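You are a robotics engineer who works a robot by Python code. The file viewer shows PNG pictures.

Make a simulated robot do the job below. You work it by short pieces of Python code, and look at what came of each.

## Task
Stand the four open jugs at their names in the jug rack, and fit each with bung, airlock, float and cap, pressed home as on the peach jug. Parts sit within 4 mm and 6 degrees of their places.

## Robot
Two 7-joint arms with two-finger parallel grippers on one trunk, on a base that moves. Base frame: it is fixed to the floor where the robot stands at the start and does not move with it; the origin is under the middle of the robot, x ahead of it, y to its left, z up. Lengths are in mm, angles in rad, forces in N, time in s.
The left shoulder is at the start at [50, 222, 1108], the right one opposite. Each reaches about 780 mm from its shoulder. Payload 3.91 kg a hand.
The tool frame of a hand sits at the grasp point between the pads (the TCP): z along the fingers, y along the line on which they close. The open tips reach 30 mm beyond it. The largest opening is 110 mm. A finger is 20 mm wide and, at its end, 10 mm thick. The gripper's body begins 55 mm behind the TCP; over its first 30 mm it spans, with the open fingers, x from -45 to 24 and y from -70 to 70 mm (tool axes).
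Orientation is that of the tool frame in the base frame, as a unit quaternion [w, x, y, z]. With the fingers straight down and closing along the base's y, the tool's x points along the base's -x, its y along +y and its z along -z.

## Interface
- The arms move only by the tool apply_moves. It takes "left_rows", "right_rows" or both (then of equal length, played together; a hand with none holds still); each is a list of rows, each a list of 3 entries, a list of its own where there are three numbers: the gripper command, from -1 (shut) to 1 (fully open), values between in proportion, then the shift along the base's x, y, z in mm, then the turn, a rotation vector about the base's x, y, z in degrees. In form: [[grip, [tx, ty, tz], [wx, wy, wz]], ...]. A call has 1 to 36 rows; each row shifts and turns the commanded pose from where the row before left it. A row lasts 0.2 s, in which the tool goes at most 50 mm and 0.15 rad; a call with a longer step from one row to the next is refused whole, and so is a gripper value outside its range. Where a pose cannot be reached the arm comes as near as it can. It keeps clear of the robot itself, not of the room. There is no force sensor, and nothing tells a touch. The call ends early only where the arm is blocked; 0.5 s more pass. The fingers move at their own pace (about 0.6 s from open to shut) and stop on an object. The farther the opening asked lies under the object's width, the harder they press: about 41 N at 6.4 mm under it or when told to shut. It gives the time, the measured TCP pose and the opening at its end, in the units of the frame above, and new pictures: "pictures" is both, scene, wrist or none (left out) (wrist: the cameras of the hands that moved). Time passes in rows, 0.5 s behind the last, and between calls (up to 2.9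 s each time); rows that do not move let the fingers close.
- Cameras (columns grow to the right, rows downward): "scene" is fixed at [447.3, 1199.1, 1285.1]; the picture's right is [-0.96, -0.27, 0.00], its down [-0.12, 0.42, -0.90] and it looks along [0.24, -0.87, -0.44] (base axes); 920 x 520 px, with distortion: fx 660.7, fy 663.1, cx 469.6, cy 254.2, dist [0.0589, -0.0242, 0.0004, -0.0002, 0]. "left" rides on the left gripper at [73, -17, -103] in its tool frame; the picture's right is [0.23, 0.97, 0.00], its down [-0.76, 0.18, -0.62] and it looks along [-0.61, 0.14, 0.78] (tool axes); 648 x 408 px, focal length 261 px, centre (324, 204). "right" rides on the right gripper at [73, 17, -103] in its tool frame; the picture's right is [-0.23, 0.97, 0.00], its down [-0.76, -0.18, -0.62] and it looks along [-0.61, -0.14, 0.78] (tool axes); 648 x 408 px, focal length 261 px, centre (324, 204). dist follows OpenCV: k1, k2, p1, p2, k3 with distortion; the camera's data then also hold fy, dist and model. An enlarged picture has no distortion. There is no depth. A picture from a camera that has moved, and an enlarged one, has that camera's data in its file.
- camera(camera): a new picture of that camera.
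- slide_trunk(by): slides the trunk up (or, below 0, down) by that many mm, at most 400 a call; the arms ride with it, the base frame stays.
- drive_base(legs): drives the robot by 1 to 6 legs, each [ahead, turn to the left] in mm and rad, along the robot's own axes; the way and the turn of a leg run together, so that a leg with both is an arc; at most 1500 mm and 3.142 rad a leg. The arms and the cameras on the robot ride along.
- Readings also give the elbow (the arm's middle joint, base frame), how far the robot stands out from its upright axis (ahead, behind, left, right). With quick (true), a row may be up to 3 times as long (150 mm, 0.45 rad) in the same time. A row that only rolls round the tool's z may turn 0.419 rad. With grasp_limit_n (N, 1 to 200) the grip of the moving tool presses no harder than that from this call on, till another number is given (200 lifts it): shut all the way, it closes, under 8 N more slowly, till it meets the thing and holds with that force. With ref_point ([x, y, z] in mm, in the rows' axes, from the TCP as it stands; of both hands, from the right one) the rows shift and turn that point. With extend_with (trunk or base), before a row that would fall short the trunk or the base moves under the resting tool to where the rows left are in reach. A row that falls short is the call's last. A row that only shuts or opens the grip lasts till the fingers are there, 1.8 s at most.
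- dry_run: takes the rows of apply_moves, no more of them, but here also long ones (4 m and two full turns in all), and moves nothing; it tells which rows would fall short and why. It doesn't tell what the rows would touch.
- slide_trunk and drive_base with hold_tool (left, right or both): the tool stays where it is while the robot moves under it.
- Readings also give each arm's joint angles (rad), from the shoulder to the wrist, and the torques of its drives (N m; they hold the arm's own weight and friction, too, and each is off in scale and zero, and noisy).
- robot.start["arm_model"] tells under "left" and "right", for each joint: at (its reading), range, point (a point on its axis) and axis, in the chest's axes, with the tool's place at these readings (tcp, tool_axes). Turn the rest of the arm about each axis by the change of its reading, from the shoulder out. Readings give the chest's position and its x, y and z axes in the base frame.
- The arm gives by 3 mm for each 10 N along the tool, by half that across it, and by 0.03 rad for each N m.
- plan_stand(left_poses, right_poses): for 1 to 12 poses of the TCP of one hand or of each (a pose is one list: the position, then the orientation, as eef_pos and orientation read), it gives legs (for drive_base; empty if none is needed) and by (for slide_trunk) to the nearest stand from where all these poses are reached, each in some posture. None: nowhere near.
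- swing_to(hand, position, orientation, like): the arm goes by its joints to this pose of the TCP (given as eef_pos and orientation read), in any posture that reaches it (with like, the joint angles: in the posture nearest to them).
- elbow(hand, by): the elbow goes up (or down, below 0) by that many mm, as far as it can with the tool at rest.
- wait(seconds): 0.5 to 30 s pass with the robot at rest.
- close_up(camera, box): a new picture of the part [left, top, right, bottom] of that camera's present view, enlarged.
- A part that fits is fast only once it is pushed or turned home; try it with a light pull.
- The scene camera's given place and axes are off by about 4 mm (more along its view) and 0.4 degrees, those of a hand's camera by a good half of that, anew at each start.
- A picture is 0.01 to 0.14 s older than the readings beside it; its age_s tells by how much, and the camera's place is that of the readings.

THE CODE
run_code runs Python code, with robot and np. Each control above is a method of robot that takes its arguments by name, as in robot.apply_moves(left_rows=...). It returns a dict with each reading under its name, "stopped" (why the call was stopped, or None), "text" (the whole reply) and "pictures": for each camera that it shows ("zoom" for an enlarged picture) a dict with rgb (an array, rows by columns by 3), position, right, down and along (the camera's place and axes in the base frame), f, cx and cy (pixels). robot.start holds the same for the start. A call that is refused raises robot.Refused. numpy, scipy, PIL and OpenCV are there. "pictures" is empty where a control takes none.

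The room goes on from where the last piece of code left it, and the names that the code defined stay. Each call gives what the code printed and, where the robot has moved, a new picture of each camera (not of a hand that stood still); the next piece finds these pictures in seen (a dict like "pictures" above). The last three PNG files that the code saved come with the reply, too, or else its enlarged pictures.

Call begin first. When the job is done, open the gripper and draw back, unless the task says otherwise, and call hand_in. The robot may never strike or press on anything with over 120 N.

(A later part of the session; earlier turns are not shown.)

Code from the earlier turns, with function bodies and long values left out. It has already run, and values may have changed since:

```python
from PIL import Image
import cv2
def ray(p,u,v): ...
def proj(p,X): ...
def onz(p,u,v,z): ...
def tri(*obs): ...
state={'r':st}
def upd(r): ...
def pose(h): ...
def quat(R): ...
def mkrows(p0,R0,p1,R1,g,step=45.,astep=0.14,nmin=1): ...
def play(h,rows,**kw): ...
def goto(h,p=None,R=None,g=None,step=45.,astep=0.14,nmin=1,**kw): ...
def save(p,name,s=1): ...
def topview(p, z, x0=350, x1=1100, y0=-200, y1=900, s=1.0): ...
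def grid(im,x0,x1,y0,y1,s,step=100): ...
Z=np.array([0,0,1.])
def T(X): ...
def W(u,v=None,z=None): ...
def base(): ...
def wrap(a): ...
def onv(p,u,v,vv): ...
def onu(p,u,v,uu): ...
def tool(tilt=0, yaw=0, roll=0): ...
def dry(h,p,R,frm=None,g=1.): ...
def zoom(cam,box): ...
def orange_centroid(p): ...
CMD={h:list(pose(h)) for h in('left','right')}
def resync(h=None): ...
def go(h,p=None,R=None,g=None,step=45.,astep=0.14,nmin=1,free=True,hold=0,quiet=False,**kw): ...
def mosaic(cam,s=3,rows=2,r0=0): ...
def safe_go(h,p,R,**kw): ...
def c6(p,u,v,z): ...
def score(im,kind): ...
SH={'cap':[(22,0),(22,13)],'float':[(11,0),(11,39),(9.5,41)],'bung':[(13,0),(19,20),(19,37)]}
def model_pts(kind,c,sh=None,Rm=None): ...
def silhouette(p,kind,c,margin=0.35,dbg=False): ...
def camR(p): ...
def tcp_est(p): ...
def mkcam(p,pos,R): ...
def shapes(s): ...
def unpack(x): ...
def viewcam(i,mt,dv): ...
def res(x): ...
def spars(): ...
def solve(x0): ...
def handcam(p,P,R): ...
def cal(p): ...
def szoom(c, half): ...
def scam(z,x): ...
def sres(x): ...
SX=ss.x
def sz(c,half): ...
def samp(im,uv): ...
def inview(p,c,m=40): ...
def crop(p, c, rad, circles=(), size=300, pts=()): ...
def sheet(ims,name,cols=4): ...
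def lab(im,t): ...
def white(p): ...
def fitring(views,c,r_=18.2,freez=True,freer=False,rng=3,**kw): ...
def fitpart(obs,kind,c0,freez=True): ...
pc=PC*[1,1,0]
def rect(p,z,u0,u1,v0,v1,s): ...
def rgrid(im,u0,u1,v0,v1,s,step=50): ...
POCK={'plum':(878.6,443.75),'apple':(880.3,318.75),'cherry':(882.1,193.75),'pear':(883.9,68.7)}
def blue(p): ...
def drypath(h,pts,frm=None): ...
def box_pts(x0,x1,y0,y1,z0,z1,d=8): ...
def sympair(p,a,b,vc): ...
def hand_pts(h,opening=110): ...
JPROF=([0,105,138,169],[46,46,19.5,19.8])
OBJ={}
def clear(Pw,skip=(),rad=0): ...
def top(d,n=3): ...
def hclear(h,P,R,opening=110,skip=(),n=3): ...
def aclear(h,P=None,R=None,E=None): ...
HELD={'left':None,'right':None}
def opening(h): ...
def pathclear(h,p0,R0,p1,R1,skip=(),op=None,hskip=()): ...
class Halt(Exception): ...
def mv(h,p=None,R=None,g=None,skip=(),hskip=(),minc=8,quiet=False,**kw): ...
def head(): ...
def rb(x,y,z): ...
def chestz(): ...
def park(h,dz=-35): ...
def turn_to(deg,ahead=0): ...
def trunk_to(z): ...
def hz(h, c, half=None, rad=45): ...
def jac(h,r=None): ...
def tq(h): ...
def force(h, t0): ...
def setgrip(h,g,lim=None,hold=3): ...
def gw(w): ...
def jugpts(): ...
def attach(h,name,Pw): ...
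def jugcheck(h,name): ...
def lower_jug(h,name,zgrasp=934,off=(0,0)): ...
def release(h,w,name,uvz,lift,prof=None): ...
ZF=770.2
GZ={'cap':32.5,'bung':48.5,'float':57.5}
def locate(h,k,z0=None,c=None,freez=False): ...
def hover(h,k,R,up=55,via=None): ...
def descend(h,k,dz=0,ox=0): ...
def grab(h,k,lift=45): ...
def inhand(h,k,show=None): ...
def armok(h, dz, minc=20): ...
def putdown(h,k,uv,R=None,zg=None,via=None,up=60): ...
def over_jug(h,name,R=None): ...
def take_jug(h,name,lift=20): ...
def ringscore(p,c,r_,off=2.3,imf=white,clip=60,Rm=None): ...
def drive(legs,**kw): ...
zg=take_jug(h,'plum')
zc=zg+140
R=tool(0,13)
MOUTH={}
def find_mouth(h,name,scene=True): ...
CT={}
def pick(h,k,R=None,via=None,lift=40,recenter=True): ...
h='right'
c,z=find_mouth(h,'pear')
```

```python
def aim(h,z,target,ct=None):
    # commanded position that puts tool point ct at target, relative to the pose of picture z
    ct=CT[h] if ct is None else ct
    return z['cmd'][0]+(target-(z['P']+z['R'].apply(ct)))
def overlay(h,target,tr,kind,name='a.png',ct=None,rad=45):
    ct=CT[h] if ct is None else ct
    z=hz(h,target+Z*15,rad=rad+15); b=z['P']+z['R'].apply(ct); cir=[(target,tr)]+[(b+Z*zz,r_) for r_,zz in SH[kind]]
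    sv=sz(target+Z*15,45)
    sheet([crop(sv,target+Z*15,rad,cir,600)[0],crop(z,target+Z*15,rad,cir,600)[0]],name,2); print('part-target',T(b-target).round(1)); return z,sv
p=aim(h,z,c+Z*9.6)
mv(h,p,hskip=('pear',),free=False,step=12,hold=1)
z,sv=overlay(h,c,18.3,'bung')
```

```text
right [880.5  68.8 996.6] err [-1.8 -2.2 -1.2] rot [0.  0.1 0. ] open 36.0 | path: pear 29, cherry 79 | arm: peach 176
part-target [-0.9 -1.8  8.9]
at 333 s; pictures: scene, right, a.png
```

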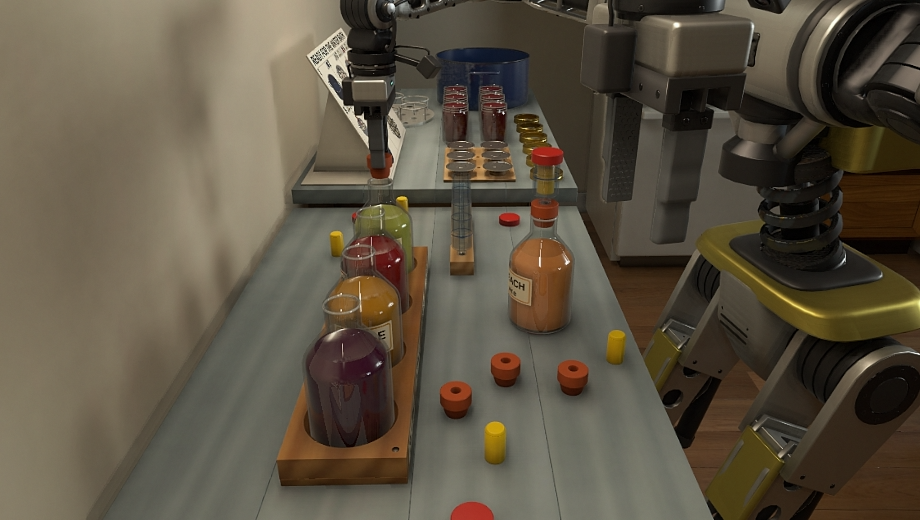

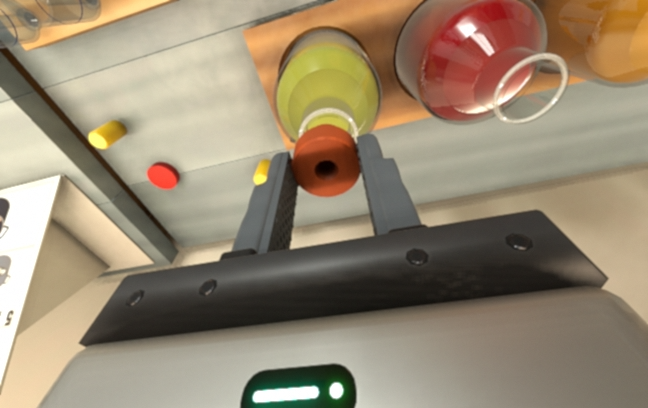

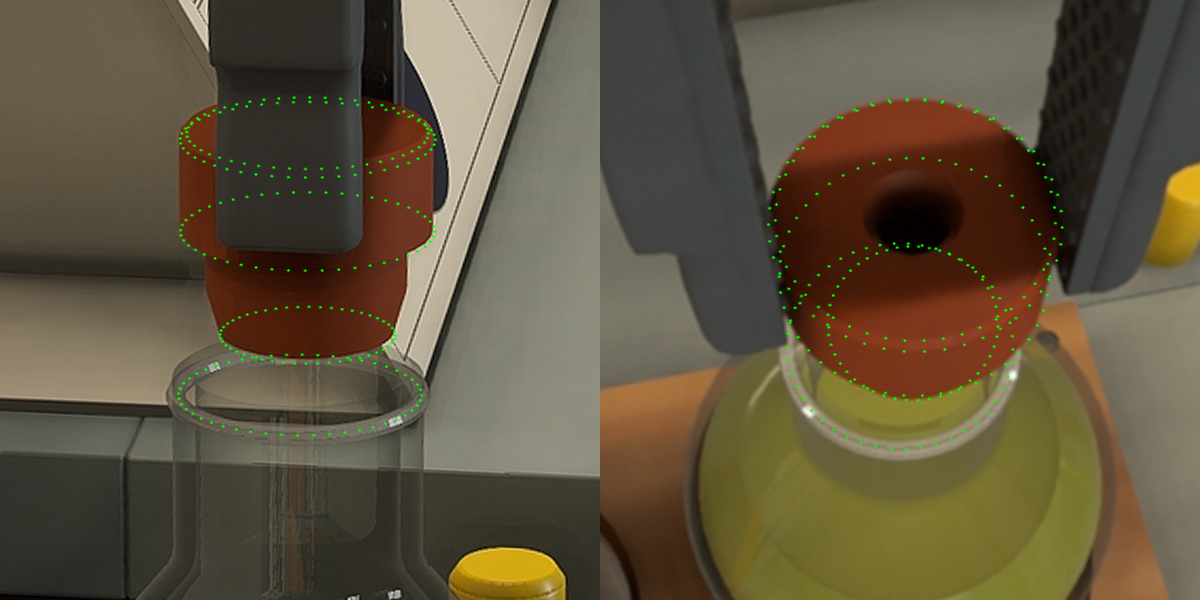

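```python
def nudge(h,d,**kw):
    return go(h,CMD[h][0]+W(*d),free=False,quiet=True,**kw)
def part_now(h,ct=None):
    z=hz(h,pose(h)[0]-Z*30,half=40); return z['P']+z['R'].apply(CT[h] if ct is None else ct)
def push(h,steps,target,fmax=35,t0=None,ct=None,latmax=12):
    t0=tq(h) if t0 is None else t0; ct=CT[h] if ct is None else ct
    for dz in steps:
        r=nudge(h,[0,0,-dz],step=4); P,R=pose(h); f=force(h,t0); d=T(P-CMD[h][0])
        print(f'cmd {CMD[h][0][2]:.1f} part-target',T(P+R.apply(ct)-target).round(1),'dev',d.round(1),'F',f.round(1),'open',opening(h))
        if state['bad'] or f[2]>fmax or np.hypot(*f[:2])>latmax: print('stop'); break
    return t0
nudge(h,[1.1,1.7,-3],hold=1)
z,sv=overlay(h,c,18.3,'bung','b.png')
seat=np.array([c[0],c[1],923.5])
t0=push(h,[5,4,4,3,3,2,2,2],seat,fmax=22)
save(sz(c,45),'a.png')
```

```text
part-target [ 1.3 -1.1  8. ]
cmd 989.8 part-target [ 1.   1.  17.7] dev [-0.3 -0.7  2.1] F [ 0.5  1.4 -0.6] open 36.0
cmd 985.8 part-target [ 1.6  0.6 11.9] dev [ 0.3 -1.1  0.3] F [ 0.4 -0.3 -0.1] open 36.0
cmd 981.8 part-target [ 2.   0.3 11.2] dev [ 0.6 -1.4  3.6] F [ 0.4 -0.1  0. ] open 36.0
cmd 978.8 part-target [-0.1  0.7  6.8] dev [-1.4 -0.9  2.2] F [ 0.8 -0.6  0.1] open 36.0
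cmd 975.8 part-target [-0.1  0.3  3.9] dev [-1.4 -1.2  2.3] F [ 0.8 -2.   1.2] open 36.0
cmd 973.8 part-target [ 0.4 -0.   2.1] dev [-1.  -1.6  2.5] F [ 1.4 -1.7  0.3] open 36.0
cmd 971.8 part-target [-0.6 -0.7  0.9] dev [-1.9 -2.2  3.3] F [ 0.6 -2.9  2.1] open 36.0
cmd 969.8 part-target [-0.5 -0.8  0.9] dev [-1.9 -2.3  5.3] F [-0.6 -3.3  6.9] open 36.0
at 338 s; pictures: scene, right, b.png, a.png
```

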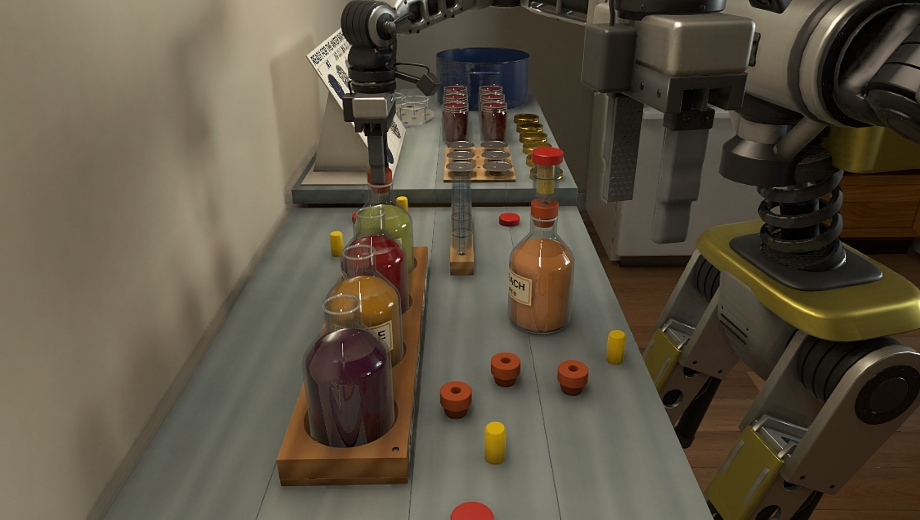

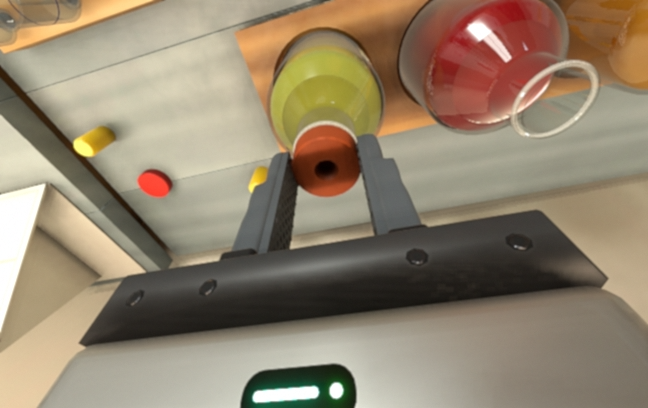

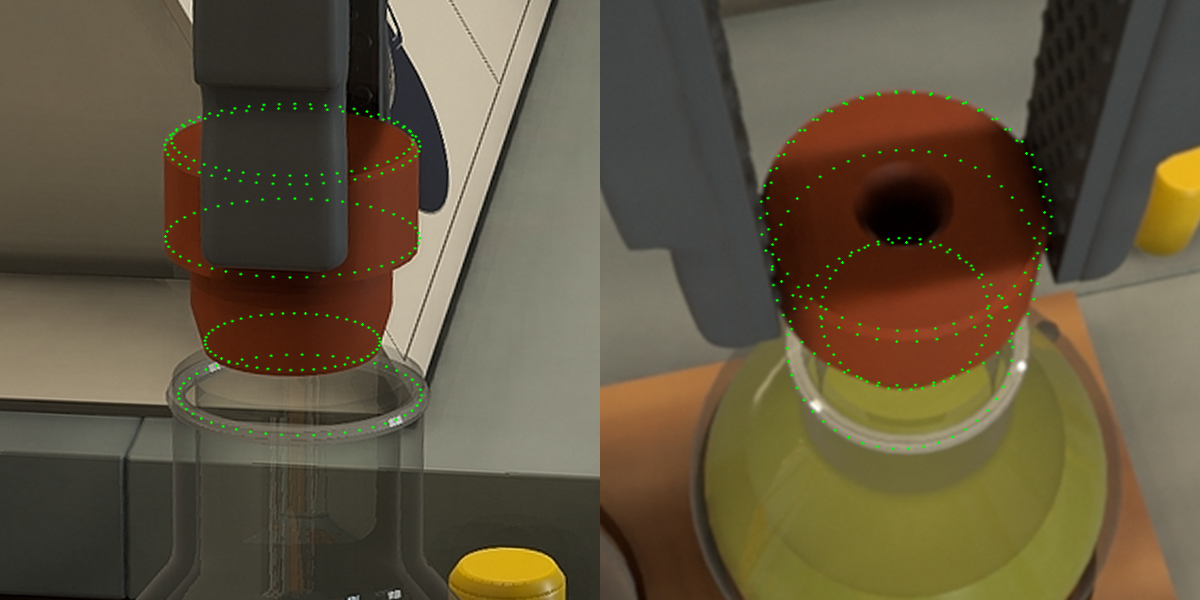

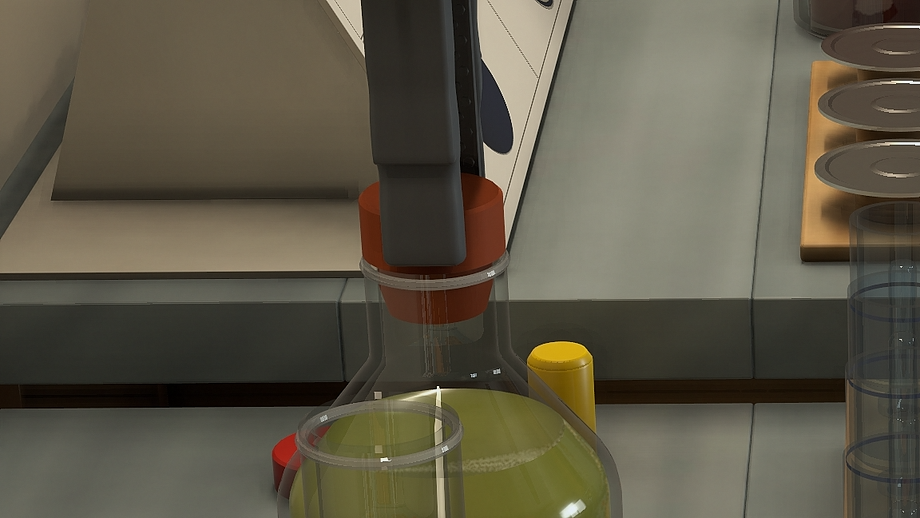

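```python
def side(c,rad=30,size=450,cir=()):
    return crop(sz(c,45),c,rad,cir,size)[0]
ims=[side(c)]
for i in range(4):
    push(h,[2.5],seat,fmax=40,t0=t0); ims.append(side(c))
ims.append(side(pc+Z*928))
sheet(ims,'a.png',3)
```

```text
cmd 967.3 part-target [-0.4 -0.6  1. ] dev [-1.8 -1.9  7.9] F [ 0.9 -3.3  9.6] open 36.0
cmd 964.8 part-target [-0.4 -1.   0.9] dev [-1.9 -2.5 10.3] F [-2.1 -5.8 18.4] open 36.0
cmd 962.3 part-target [-0.3 -1.   0.9] dev [-1.9 -2.5 12.8] F [-2.  -5.7 20.9] open 36.0
cmd 959.8 part-target [-0.3 -0.9  0.8] dev [-1.9 -2.4 15.2] F [-3.  -6.7 25.2] open 36.0
at 340 s; pictures: scene, a.png
```

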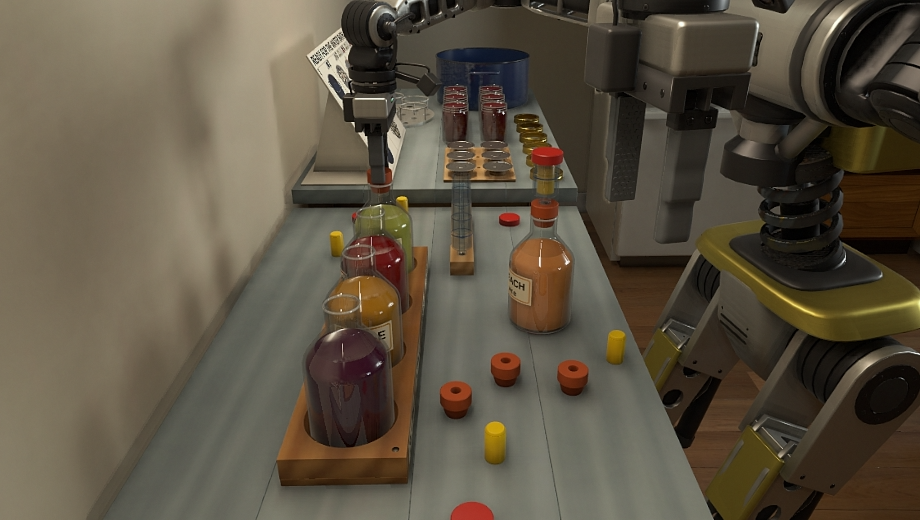

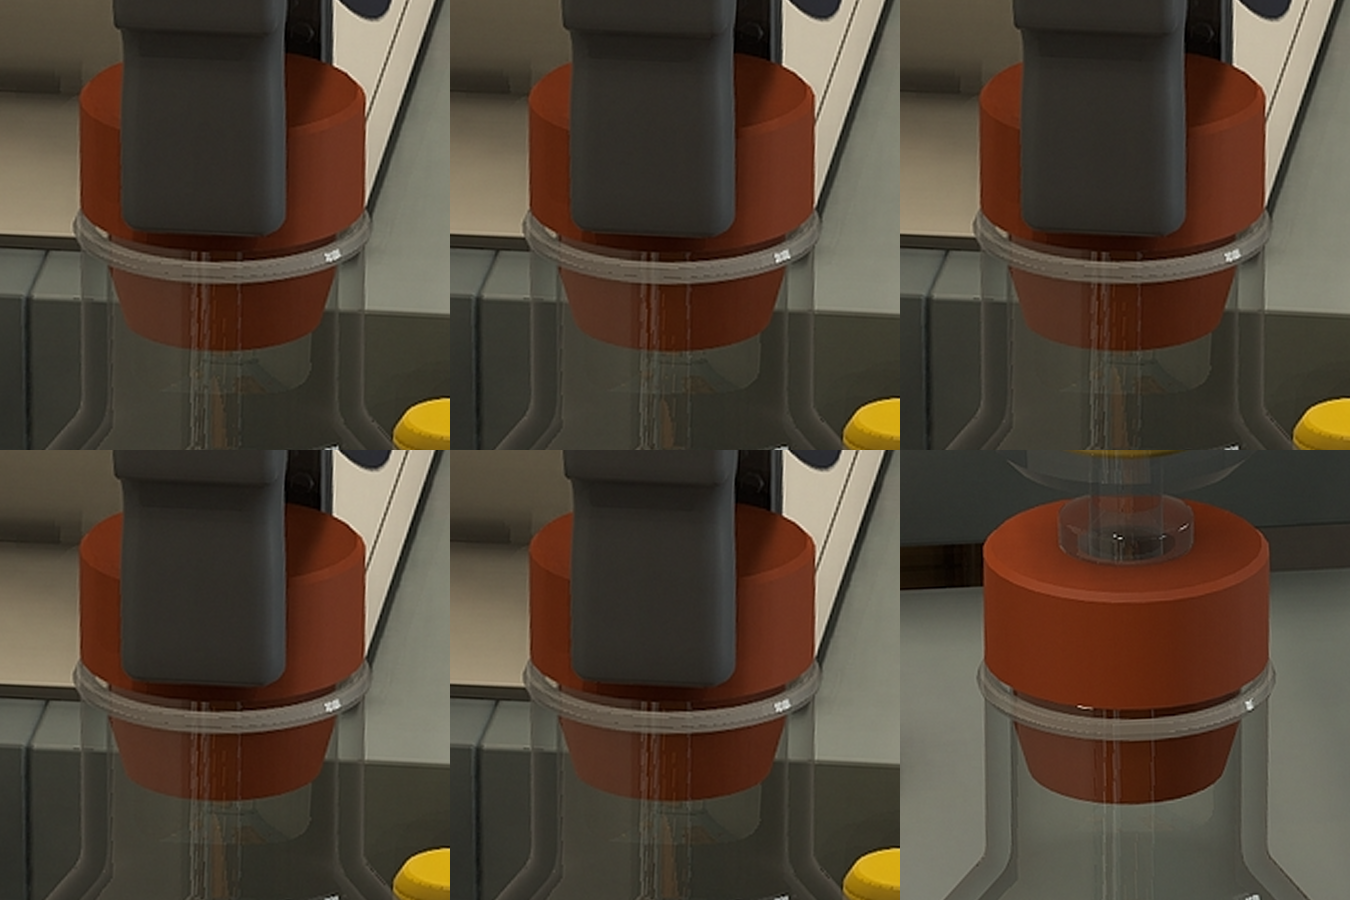

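```python
ims=[]
push(h,[-8,-4.5],seat,t0=t0); ims.append(side(c))
for i in range(3):
    push(h,[-1.7],seat,t0=t0); ims.append(side(c))
sheet(ims,'a.png',4)
```

```text
cmd 967.8 part-target [-0.3 -0.8  0.9] dev [-1.8 -2.4  7.3] F [ 1.6 -2.5  7. ] open 36.0
cmd 972.3 part-target [-0.3 -0.7  0.9] dev [-1.8 -2.3  2.8] F [ 3.1 -0.6  0.1] open 36.0
cmd 974.0 part-target [-0.2 -0.6  0.9] dev [-1.8 -2.2  1.1] F [ 3.6 -0.4 -2.8] open 36.0
cmd 975.7 part-target [-0.2 -0.7  0.9] dev [-1.6 -2.1 -0.6] F [ 3.5 -0.5 -6.9] open 36.0
cmd 977.4 part-target [-0.  -0.9  0.9] dev [-1.4 -2.5 -2.3] F [ 1.3  0.2 -7.7] open 36.0
at 343 s; pictures: scene, a.png
```

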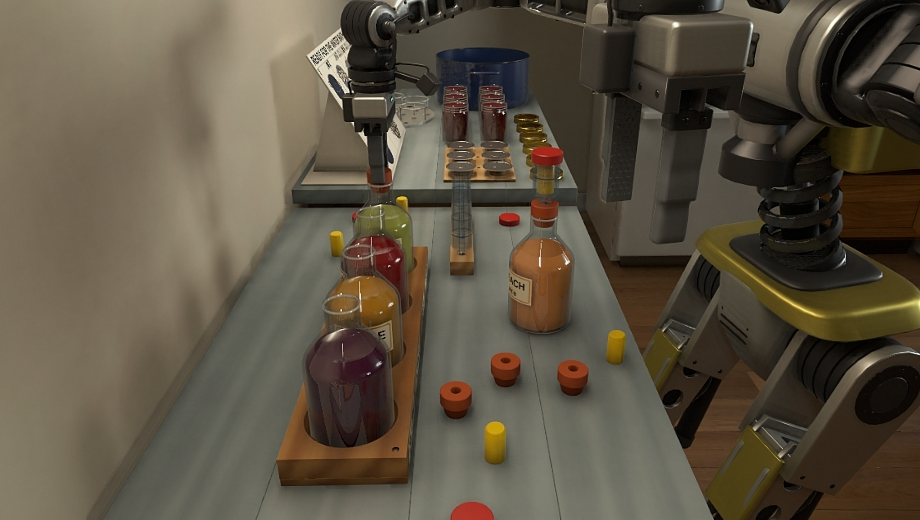

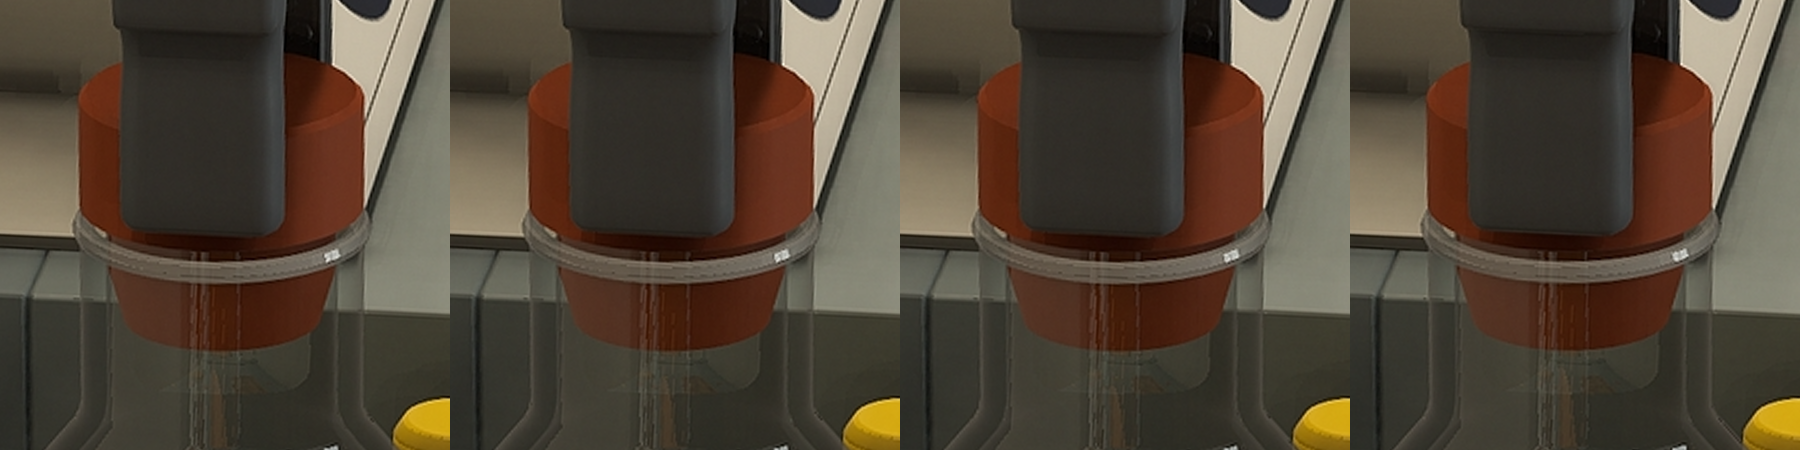

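```python
push(h,[4.7],seat,t0=t0)
def letgo(h,w,k,name,ztop,lift=45):
    setgrip(h,gw(w),hold=3); HELD[h]=None; OBJ.pop(k,None)
    o=OBJ[name]; OBJ[name]=(o[0],o[1],ZF,[0,105,138,ztop-ZF],[46,46,19.5,20])
    mv(h,CMD[h][0]+Z*lift,skip=(name,),step=15,hold=1)
letgo(h,60,'bung4','pear',957)
def seated(h,name,kind,zb):
    c0=np.array([*MOUTH[name][:2],zb]); z=hz(h,c0+Z*SH[kind][-1][1],rad=40); return z
park('right'); trunk_to(1140); turn_to(-3)
h='left'
mv(h,W(740,420,1000),tool())
pick(h,'bung3',via=960)
mv(h,[*CMD[h][0][:2],1040])
mv(h,MOUTH['cherry']+Z*(48.5+50),hold=1)
c,z=find_mouth(h,'cherry')
mv(h,aim(h,z,c+Z*9),hskip=('cherry',),free=False,step=12,hold=1)
z,sv=overlay(h,c,18.3,'bung','b.png')
```

```text
cmd 972.7 part-target [ 0.  -0.5  1. ] dev [-1.4 -2.   2.5] F [-1.3 -3.  -0.4] open 36.0
right grip 0.09 open 59.9 dev [-0.6 -1.2  2.4] 
right [ 880.9   72.3 1021.4] err [-2.5 -0.4  3.7] rot [-0.2  0.  -0.1] open 59.9 | path: cherry 60, air1 124 | arm: peach 178
right [ 880.7   70.6 1085.6] err [-1.9 -2.   0.6] rot [-0.2  0.  -0.1] open 59.9 | path: pear 33, cherry 78 | arm: peach 178
right [ 761.    54.8 1137.1] err [ 0.2 -0.5  1.1] rot [-0.1 -0.5  0.2] open 59.9 | path: pear 99, cherry 131 | arm: peach 176
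chest 1143.4 None
base [367.25 262.3 ] -3.12411162517421 None
left [ 741.9  421.7 1000.9] err [1.9 1.7 0.9] rot [0.3 0.2 0. ] open 65.3 | path: plum 112, apple 125 | arm: plum 227
left [763.6 393.4 961.1] err [ 0.5 -0.9  1.1] rot [-0.1 -0.1  0. ] open 59.6 | path: plum 80, apple 85 | arm: plum 186
left [763.3 395.7 863.5] err [ 0.2  1.4 -0.7] rot [-0.1  0.   0. ] open 59.6 | path: plum 48, float1 51 | arm: plum 104
bung3 seen [763.4 395.7 760.7] moved [0.3 1.4 0. ] rms 0.4
 again [-0.2 -0.2  0. ] off [ 0.2 -0.7 -0.6] [-0.   0.9 -1.1]
left [763.8 396.3 809. ] err [ 0.7 -0.1  0.7] rot [-0.1  0.   0. ] open 59.6 | path: plum 26, float1 33 | arm: plum 69
left grip -1 open 35.4 dev [ 0.7 -0.1  0.7] 
left [762.1 396.6 846. ] err [-1.   0.1 -2.3] rot [-0.2  0.   0. ] open 35.4 | path: plum 26, held-rack 27 | arm: plum 92
bung3 bottom centre in tool [ 1.37 -0.19 45.62] rms 2.1
left [ 760.9  394.5 1040.4] err [-2.2 -1.9  0.4] rot [-0.2  0.   0. ] open 35.4 | path: held-rack 33, plum 37 | arm: peach 257
left [ 877.8  192.8 1033.5] err [-3.8  0.  -2.6] rot [-0.2 -0.1  0. ] open 35.4 | path: held-cherry 49, held-apple 58 | arm: wall 183
cherry [881.73 192.3  937.38] 27.7
left [887.7 192.8 992.9] err [ 2.5 -0.  -0.2] rot [-0.1 -0.1  0. ] open 35.4 | path: cherry 24, pear 75 | arm: wall 173
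part-target [ 4.   0.7 10.3]
at 363 s; pictures: scene, right, left, a.png, b.png
```

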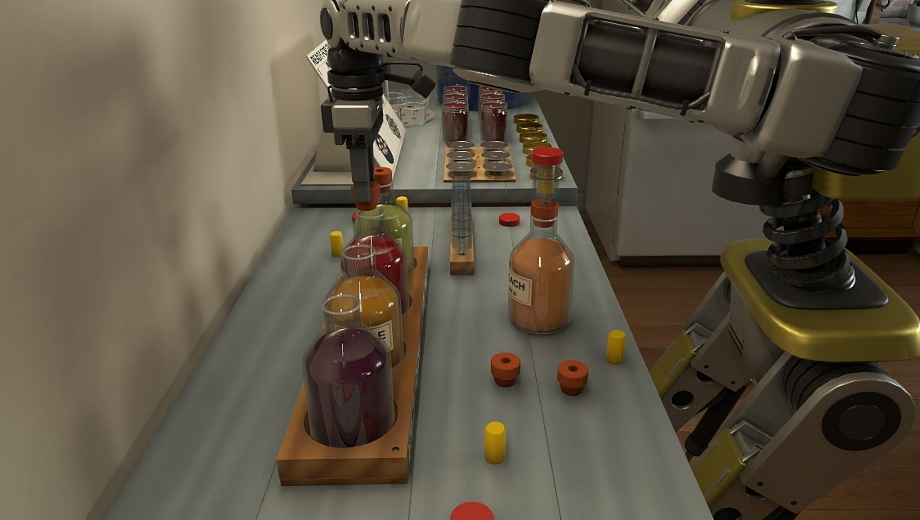

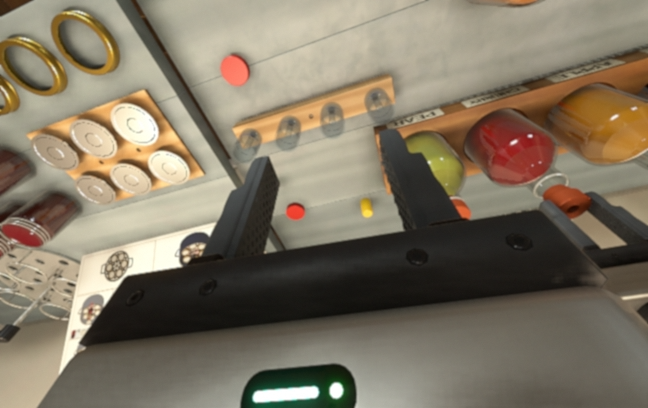

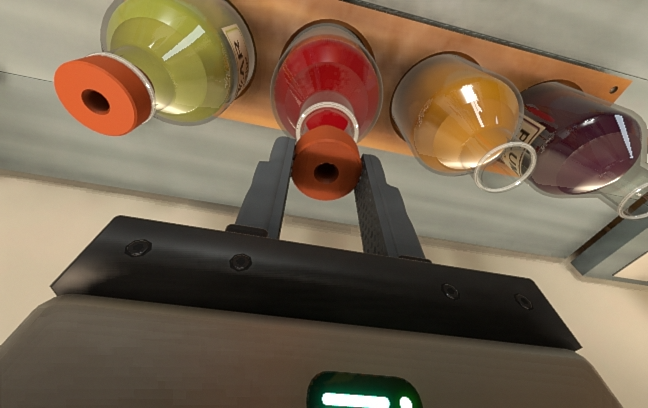

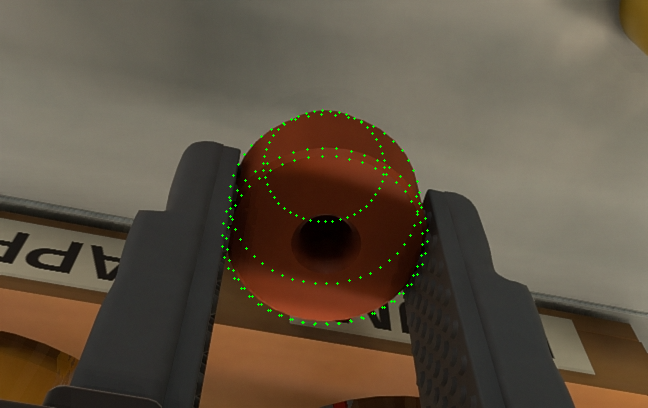

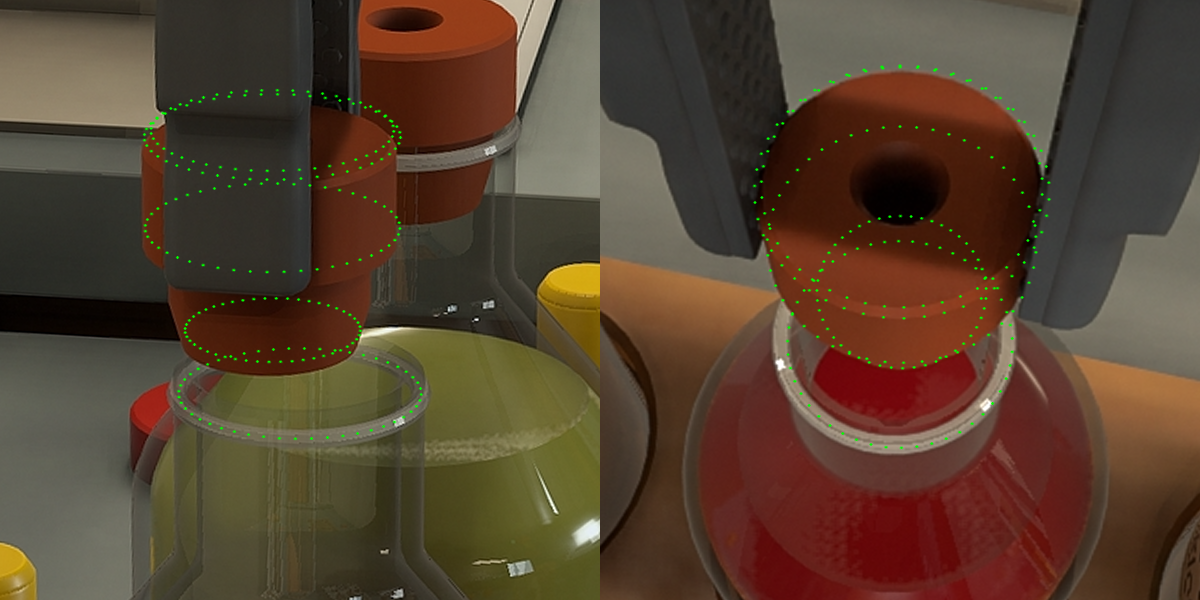

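```python
CT[h]=np.array([0.7,-0.1,48.0])
def center(h,target,zrel,tol=0.7,n=5):
    for i in range(n):
        e=T(part_now(h)-target)-[0,0,zrel]; print('  off',e.round(1))
        if np.hypot(*e[:2])<tol and abs(e[2])<1.5: return
        g_=0.8 if i<2 else 0.6
        nudge(h,-e*g_,hold=1,step=8)
center(h,c,7)
z,sv=overlay(h,c,18.3,'bung','b.png')
```

```text
off [4.7 0.8 0.9]
  off [0.5 0.3 0.4]
part-target [0.5 0.3 7.4]
at 364 s; pictures: scene, left, b.png
```

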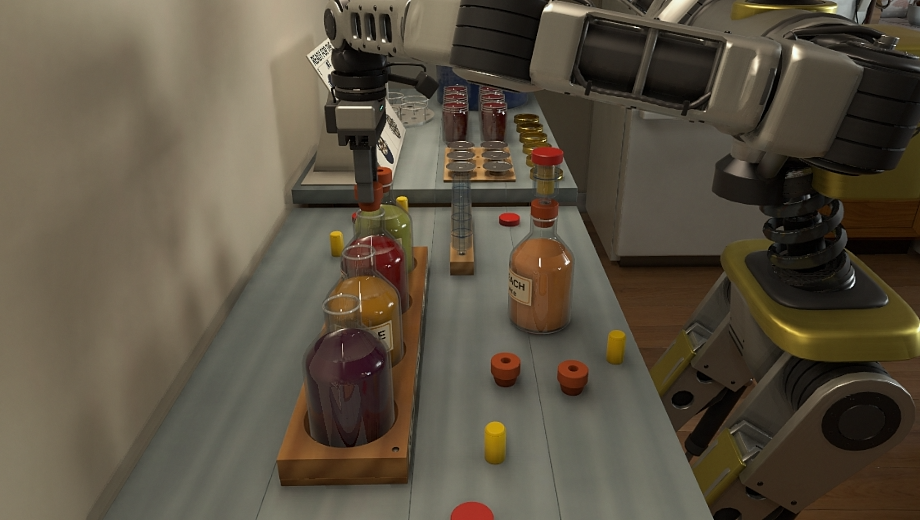

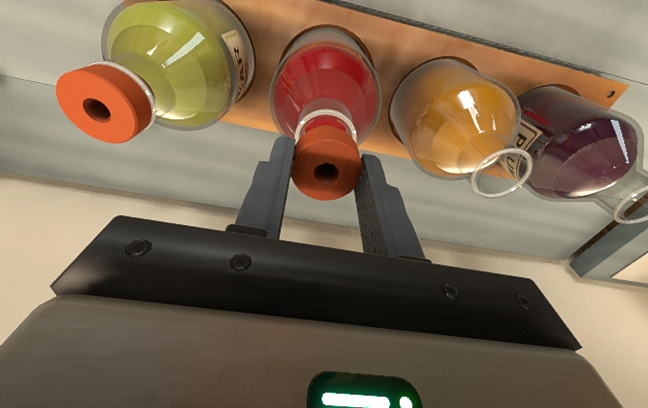

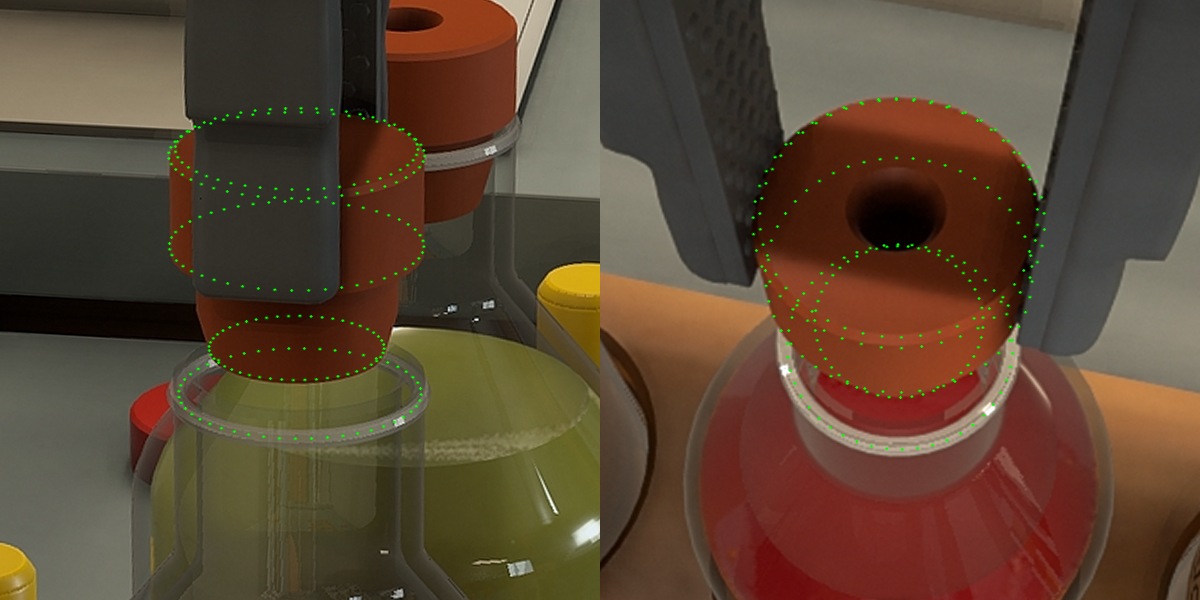

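```python
def press_home(h,seat,travel,extra=13,fearly=12,pull=4.5,test=True):
    n=int(np.ceil((travel-1)/4)); t0=tq(h)
    z0=CMD[h][0][2]
    push(h,[(travel-1)/n]*n,seat,fmax=fearly,t0=t0)
    if abs(z0-CMD[h][0][2]-(travel-1))>0.1 or force(h,t0)[2]>fearly: raise Halt('resistance before the seat')
    push(h,[3,3]+[(extra-5)/2]*2,seat,fmax=45,t0=t0,latmax=16)
    zs=pose(h)[0][2]; zn=z0-travel
    nudge(h,[0,0,0],hold=1)
    push(h,[-(zn-CMD[h][0][2])/2]*2,seat,fmax=99,t0=t0,latmax=99)
    if test:
        push(h,[-pull],seat,t0=t0); print('  rose in the pull by',round(pose(h)[0][2]-zs,1)); push(h,[pull],seat,t0=t0)
    return t0
seat=np.array([c[0],c[1],924.2])
t0=press_home(h,seat,part_now(h)[2]-seat[2])
sheet([side(c)],'a.png',1)
```

```text
cmd 988.5 part-target [ 0.9 -0.2 15.8] dev [ 1.9  0.2 -0.5] F [0.6 0.9 0.6] open 35.4
cmd 984.6 part-target [ 0.6 -1.1 12.6] dev [ 1.7 -0.7  0.2] F [ 0.6 -0.   0.4] open 35.4
cmd 980.7 part-target [ 1.2 -0.6  8.2] dev [ 2.1 -0.2 -0.3] F [0.2 0.4 1.2] open 35.4
cmd 976.8 part-target [1.3 0.5 5.1] dev [2.3 0.8 0.5] F [-0.7  1.4  1.1] open 35.4
cmd 972.8 part-target [ 0.9 -0.2  1.1] dev [1.9 0.1 0.5] F [-0.2  3.4  1.7] open 35.4
cmd 969.8 part-target [1.4 0.6 0.4] dev [2.4 0.8 2.8] F [-2.5  5.2  5.1] open 35.4
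cmd 966.8 part-target [1.2 0.7 0.3] dev [2.2 0.8 5.7] F [-3.   5.8 11.1] open 35.4
cmd 962.8 part-target [1.3 0.6 0.3] dev [2.2 0.8 9.7] F [-3.4  6.7 19.8] open 35.4
cmd 958.8 part-target [1.2 0.6 0.3] dev [ 2.1  1.  13.7] F [-3.7  5.3 28.1] open 35.4
cmd 965.3 part-target [1.2 0.7 0.3] dev [2.1 1.1 7.2] F [ 0.8  1.8 11.2] open 35.4
cmd 971.8 part-target [1.3 0.6 0.4] dev [2.3 0.8 0.8] F [ 1.3  2.3 -1.1] open 35.4
cmd 976.3 part-target [1.4 0.4 0.4] dev [ 2.5  0.7 -3.7] F [ 0.5  1.5 -9.4] open 35.4
  rose in the pull by 0.1
cmd 971.8 part-target [1.2 0.3 0.4] dev [2.1 0.6 0.8] F [-1.   1.5  0.2] open 35.4
at 371 s; pictures: scene, left, a.png
```

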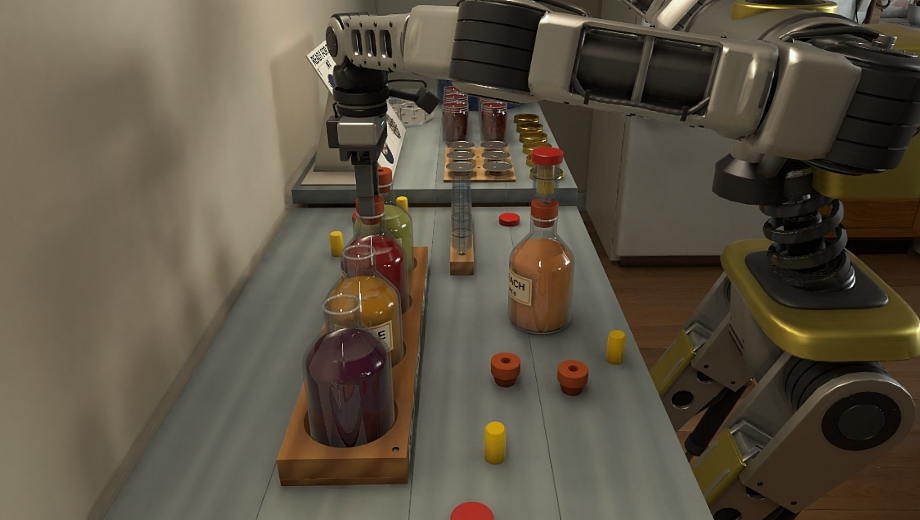

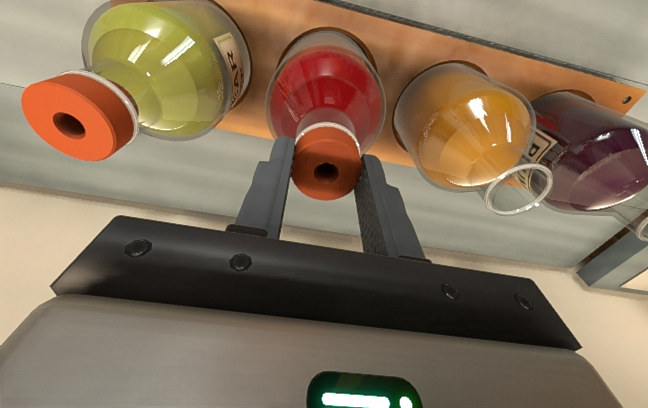

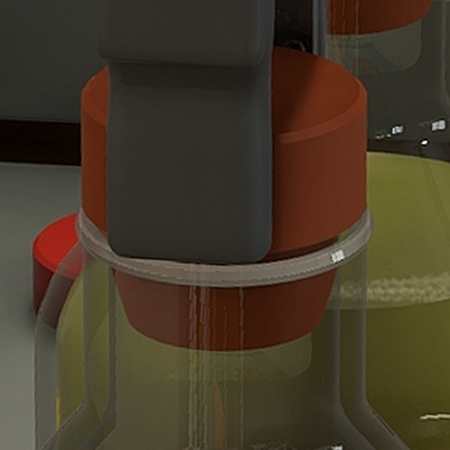

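```python
letgo(h,60,'bung3','cherry',957)
def pick(h,k,R=None,via=None,lift=40):
    R=R or tool(); kind=k[:-1]
    c2,z=hover(h,k,R,via=via); armok(h,55)
    c2,off=state['rel']
    P=c2+Z*(GZ[kind]-30)-R.apply([0,0,30])+off
    mv(h,P+Z*16,skip=(k,'table'),free=False,quiet=True,step=20,hold=2)
    c3,e,z=locate(h,k,c=c2); off2=CMD[h][0]-z['P']; print(' again',T(c3-c2).round(1),'off',T(off).round(1),T(off2).round(1))
    off=np.array([off2[0],off2[1],(off[2]+2*off2[2])/3]); state['rel']=(c3,off)
    P=c3+Z*(GZ[kind]-30)-R.apply([0,0,30])+off
    mv(h,P,skip=(k,'table'),free=False,step=8,hold=1)
    c4,e,z=locate(h,k,c=c3); ct=z['R'].inv().apply(c4-z['P'])
    c5,e5,z=locate(h,k,c=c3,freez=True); ct5=z['R'].inv().apply(c5-z['P']); print(' open: fixed z',ct.round(1),round(e,1),'free z',ct5.round(1),round(e5,1))
    ct=(ct+ct5)/2
    if abs(ct[1])>1.2 or abs(ct[0])>2.5:
        go(h,CMD[h][0]+z['R'].apply([ct[0],ct[1],0])*0.8,free=False,quiet=True,hold=1)
        c5,e5,z=locate(h,k,c=c3,freez=True); ct=z['R'].inv().apply(c5-z['P']); print(' recentred',ct.round(1))
    state['zg']=CMD[h][0][2]
    grab(h,k,lift=lift); CT[h]=np.array([ct[0],-0.1 if h=='left' else -0.2,ct[2]])
    z=hz(h,pose(h)[0]+R.apply([0,0,25]),rad=42); im=z['rgb'].copy()
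    for a in proj(z,model_pts(kind,z['P']+z['R'].apply(CT[h]))): cv2.circle(im,(int(a[0]),int(a[1])),1,(0,255,0),-1)
    Image.fromarray(im).save('a.png')
def bung_to(h,name):
    mv(h,[*CMD[h][0][:2],1040],quiet=True)
    mv(h,MOUTH[name]+Z*(48.5+50),hold=2)
    c,z=find_mouth(h,name)
    mv(h,aim(h,z,c+Z*12),hskip=(name,),free=False,step=12,hold=2)
    center(h,c,8); overlay(h,c,18.3,'bung','b.png'); return c
mv(h,W(760,340,1030))
pick(h,'bung2',via=1000)
c=bung_to(h,'apple')
```

```text
left grip 0.09 open 59.7 dev [ 2.9  0.7 -0.2] 
left [ 884.1  192.1 1017. ] err [ 2.7 -0.   0.2] rot [ 0.  -0.1  0. ] open 59.7 | path: pear 58, apple 67 | arm: wall 176
left [ 761.   340.6 1031.9] err [1.  0.6 1.9] rot [-0.1 -0.3  0. ] open 59.7 | path: cherry 31, apple 58 | arm: peach 219
left [ 700.8  335.7 1000.7] err [0.4 1.7 0.7] rot [-0.1 -0.2  0. ] open 59.7 | path: peach 84, apple 108 | arm: peach 173
left [699.5 335.3 862.2] err [-0.8  1.2 -2. ] rot [ 0.   0.2 -0.1] open 59.7 | path: bung1 69, peach 72 | arm: peach 97
bung2 seen [701.2 333.6 760.7] moved [ 0.9 -0.5  0. ] rms 0.4
 again [-1.5 -0.4  0. ] off [ 0.4 -0.4  1. ] [0.3 0.1 0.9]
left [701.4 333.1 811.1] err [ 1.4 -0.3  1. ] rot [0.  0.2 0. ] open 59.7 | path: peach 52, bung1 55 | arm: peach 92
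 open: fixed z [ 1.4  1.2 49.9] 4.8 free z [ 3.5  0.7 46.6] 3.8
left grip -1 open 36.9 dev [ 1.3 -0.4  1. ] 
left [699.3 332.1 850. ] err [-0.8 -1.2 -0.1] rot [0.1 0.  0. ] open 36.9 | path: held-bung1 45, peach 52 | arm: peach 91
left [ 879.7  316.7 1034.4] err [ 1.2 -2.2 -2.1] rot [ 0.1  0.  -0.1] open 36.9 | path: held-apple 47, apple 67 | arm: wall 180
apple [878.57 318.22 937.71] 31.8
left [879.8 319.2 998.4] err [-1.3 -0.2 -0.6] rot [ 0.1  0.  -0.1] open 36.9 | path: apple 30, cherry 79 | arm: wall 180
  off [-0.9  0.5  5. ]
  off [1.7 1.9 1.6]
  off [-0.8 -1.2  0.4]
  off [ 0.5 -0.1 -0.2]
part-target [ 0.5 -0.1  7.8]
at 387 s; pictures: scene, left, a.png, b.png
```

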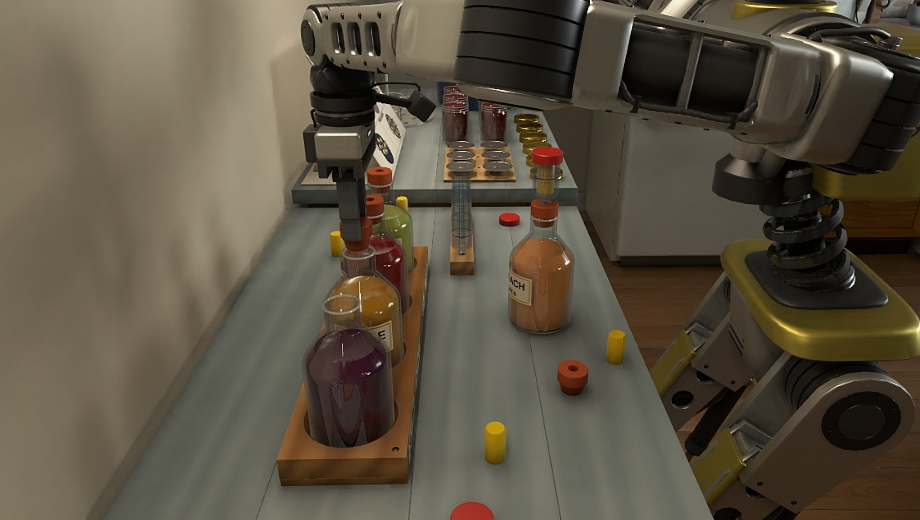

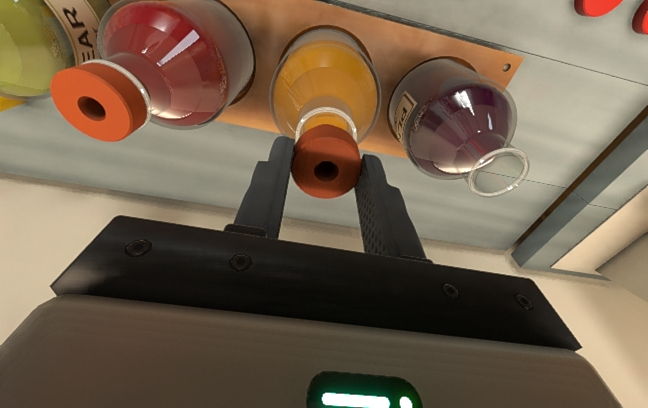

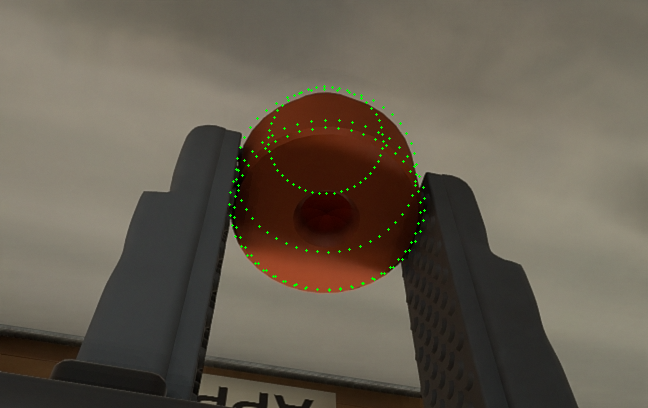

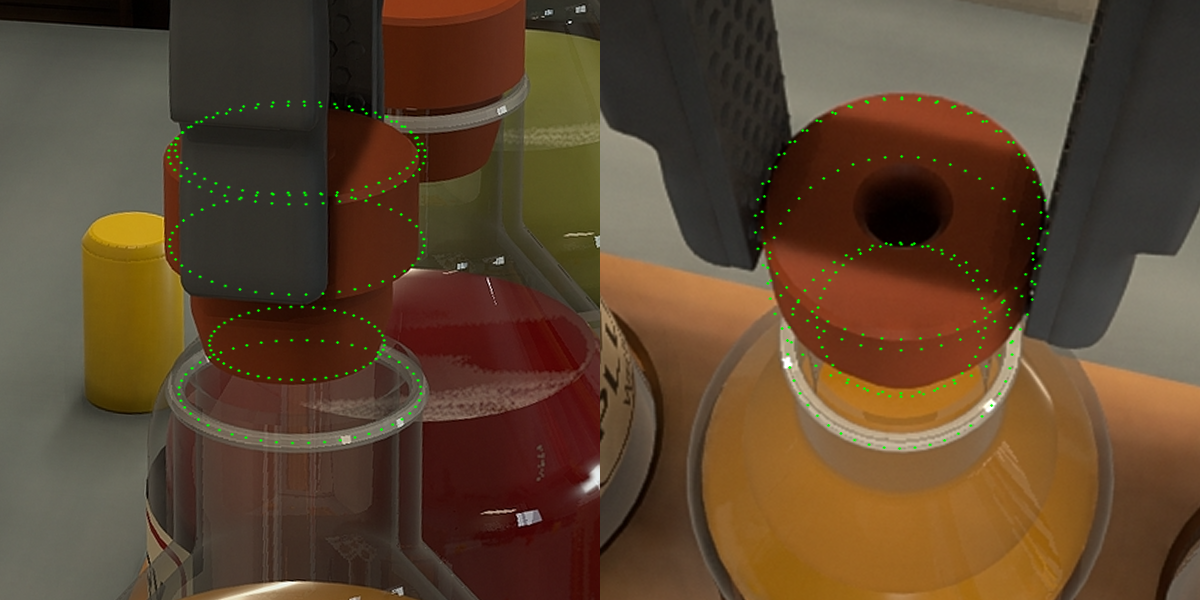

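```python
CT[h]=CT[h]+[-0.9,0,0.8]
center(h,c,7)
seat=np.array([c[0],c[1],924.4])
t0=press_home(h,seat,part_now(h)[2]-seat[2],pull=3.5)
s1=side(c)
letgo(h,60,'bung2','apple',957)
sheet([s1,side(c)],'c.png',2)
mv(h,W(720,380,1030))
pick(h,'bung1',via=1000)
c=bung_to(h,'plum')
```

```text
off [ 1.4 -0.1  0. ]
  off [1.3 0.  0.1]
  off [-0.3 -1.   0.1]
  off [-0.5  0.3  1.1]
cmd 989.9 part-target [-2.  -0.1 17.1] dev [-0.8 -0.8  0.6] F [-1.   0.8  2. ] open 36.9
cmd 986.5 part-target [-1.6 -0.7 13.8] dev [-0.5 -1.4  0.7] F [-1.1  0.8  1.8] open 36.9
cmd 983.1 part-target [-1.   0.4 10.9] dev [ 0.2 -0.3  1.2] F [-0.6  0.9  1.6] open 36.9
cmd 979.7 part-target [-0.2  0.2  6. ] dev [ 0.8 -0.5 -0.3] F [ 2.7 -0.3  1.2] open 36.9
cmd 976.3 part-target [-0.8  0.7  4. ] dev [0.3 0.1 1.1] F [0.4 0.4 3.5] open 36.9
cmd 972.9 part-target [-0.3 -0.1 -0. ] dev [ 0.8 -0.8  0.5] F [1.  0.3 3.4] open 36.9
cmd 969.9 part-target [-0.3 -0.2 -0. ] dev [ 0.8 -0.9  3.5] F [0.9 2.  9.2] open 36.9
cmd 966.9 part-target [-0.2 -0.2 -0. ] dev [ 0.9 -0.9  6.5] F [ 0.5  3.5 16.5] open 36.9
cmd 962.9 part-target [ 0.  -0.3 -0. ] dev [ 0.9 -0.9 10.5] F [-0.5  4.8 24.4] open 36.9
cmd 958.9 part-target [ 0.  -0.2 -0. ] dev [ 0.8 -0.9 14.5] F [-0.3  2.8 28.9] open 36.9
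cmd 965.4 part-target [-0.1 -0.4 -0. ] dev [ 0.8 -1.   8. ] F [ 1.5  1.9 15.4] open 36.9
cmd 971.9 part-target [ 0.  -0.4 -0. ] dev [ 0.9 -0.9  1.5] F [ 3.1 -0.3  3.4] open 36.9
cmd 975.4 part-target [ 0.  -0.4 -0. ] dev [ 0.9 -0.9 -2. ] F [ 3.6 -0.9 -1.9] open 36.9
  rose in the pull by 0.0
cmd 971.9 part-target [-0.1 -0.3 -0. ] dev [ 0.8 -0.9  1.5] F [1.2 1.8 4.5] open 36.9
left grip 0.09 open 59.6 dev [-0.9 -0.3  2. ] 
left [ 877.2  319.  1016.3] err [-1.8  0.1 -0.6] rot [-0.   0.1  0.1] open 59.6 | path: cherry 62, plum 64 | arm: wall 182
left [ 719.9  381.1 1031. ] err [-0.1  1.1  1. ] rot [-0.1 -0.1  0. ] open 59.6 | path: apple 31, cherry 73 | arm: peach 229
left [617.5 353.  999.9] err [ 0.5  1.8 -0.1] rot [0.1 0.1 0. ] open 59.6 | path: peach 95, apple 137 | arm: peach 178
left [616.8 349.8 863.8] err [-0.2 -1.4 -0.4] rot [0.  0.3 0. ] open 59.6 | path: float2 61, table 74 | arm: peach 103
bung1 seen [617.7 350.8 760.7] moved [ 0.6 -0.4  0. ] rms 3.2
 again [0.1 0.5 0. ] off [-0.2  0.3  0.1] [-1.3 -0.8  0.2]
left [615.9 352.3 808.8] err [-0.6  1.8 -0.5] rot [0.  0.2 0. ] open 59.6 | path: float2 48, peach 64 | arm: peach 102
 open: fixed z [ 2.3 -0.4 49. ] 10.4 free z [ 6.4 -1.6 40.9] 8.0
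 recentred [ 4.1 -0.1 40.6]
left grip -1 open 36.7 dev [ 0.6  0.6 -0.9] 
left [614.5 347.4 849.1] err [ 1.5 -2.3 -0.2] rot [0.  0.1 0. ] open 36.7 | path: float2 49, peach 63 | arm: peach 99
left [ 881.   442.4 1034.1] err [ 3.5 -0.  -2.2] rot [-0.  -0.3  0. ] open 36.7 | path: held-plum 49, plum 67 | arm: wall 179
plum [878.25 442.79 937.92] 33.1
left [879.9 442.8 989.9] err [ 0.8 -0.3 -2. ] rot [-0.  -0.2  0. ] open 36.7 | path: plum 23, apple 76 | arm: wall 180
  off [-2.1 -0.   4.3]
  off [-1.1  0.   4.1]
  off [-1.  -0.1  4. ]
  off [-1.  -0.2  3.5]
  off [-1.  -0.2  3.4]
part-target [-0.4 -0.6 11.4]
at 415 s; pictures: scene, left, c.png, a.png, b.png
```

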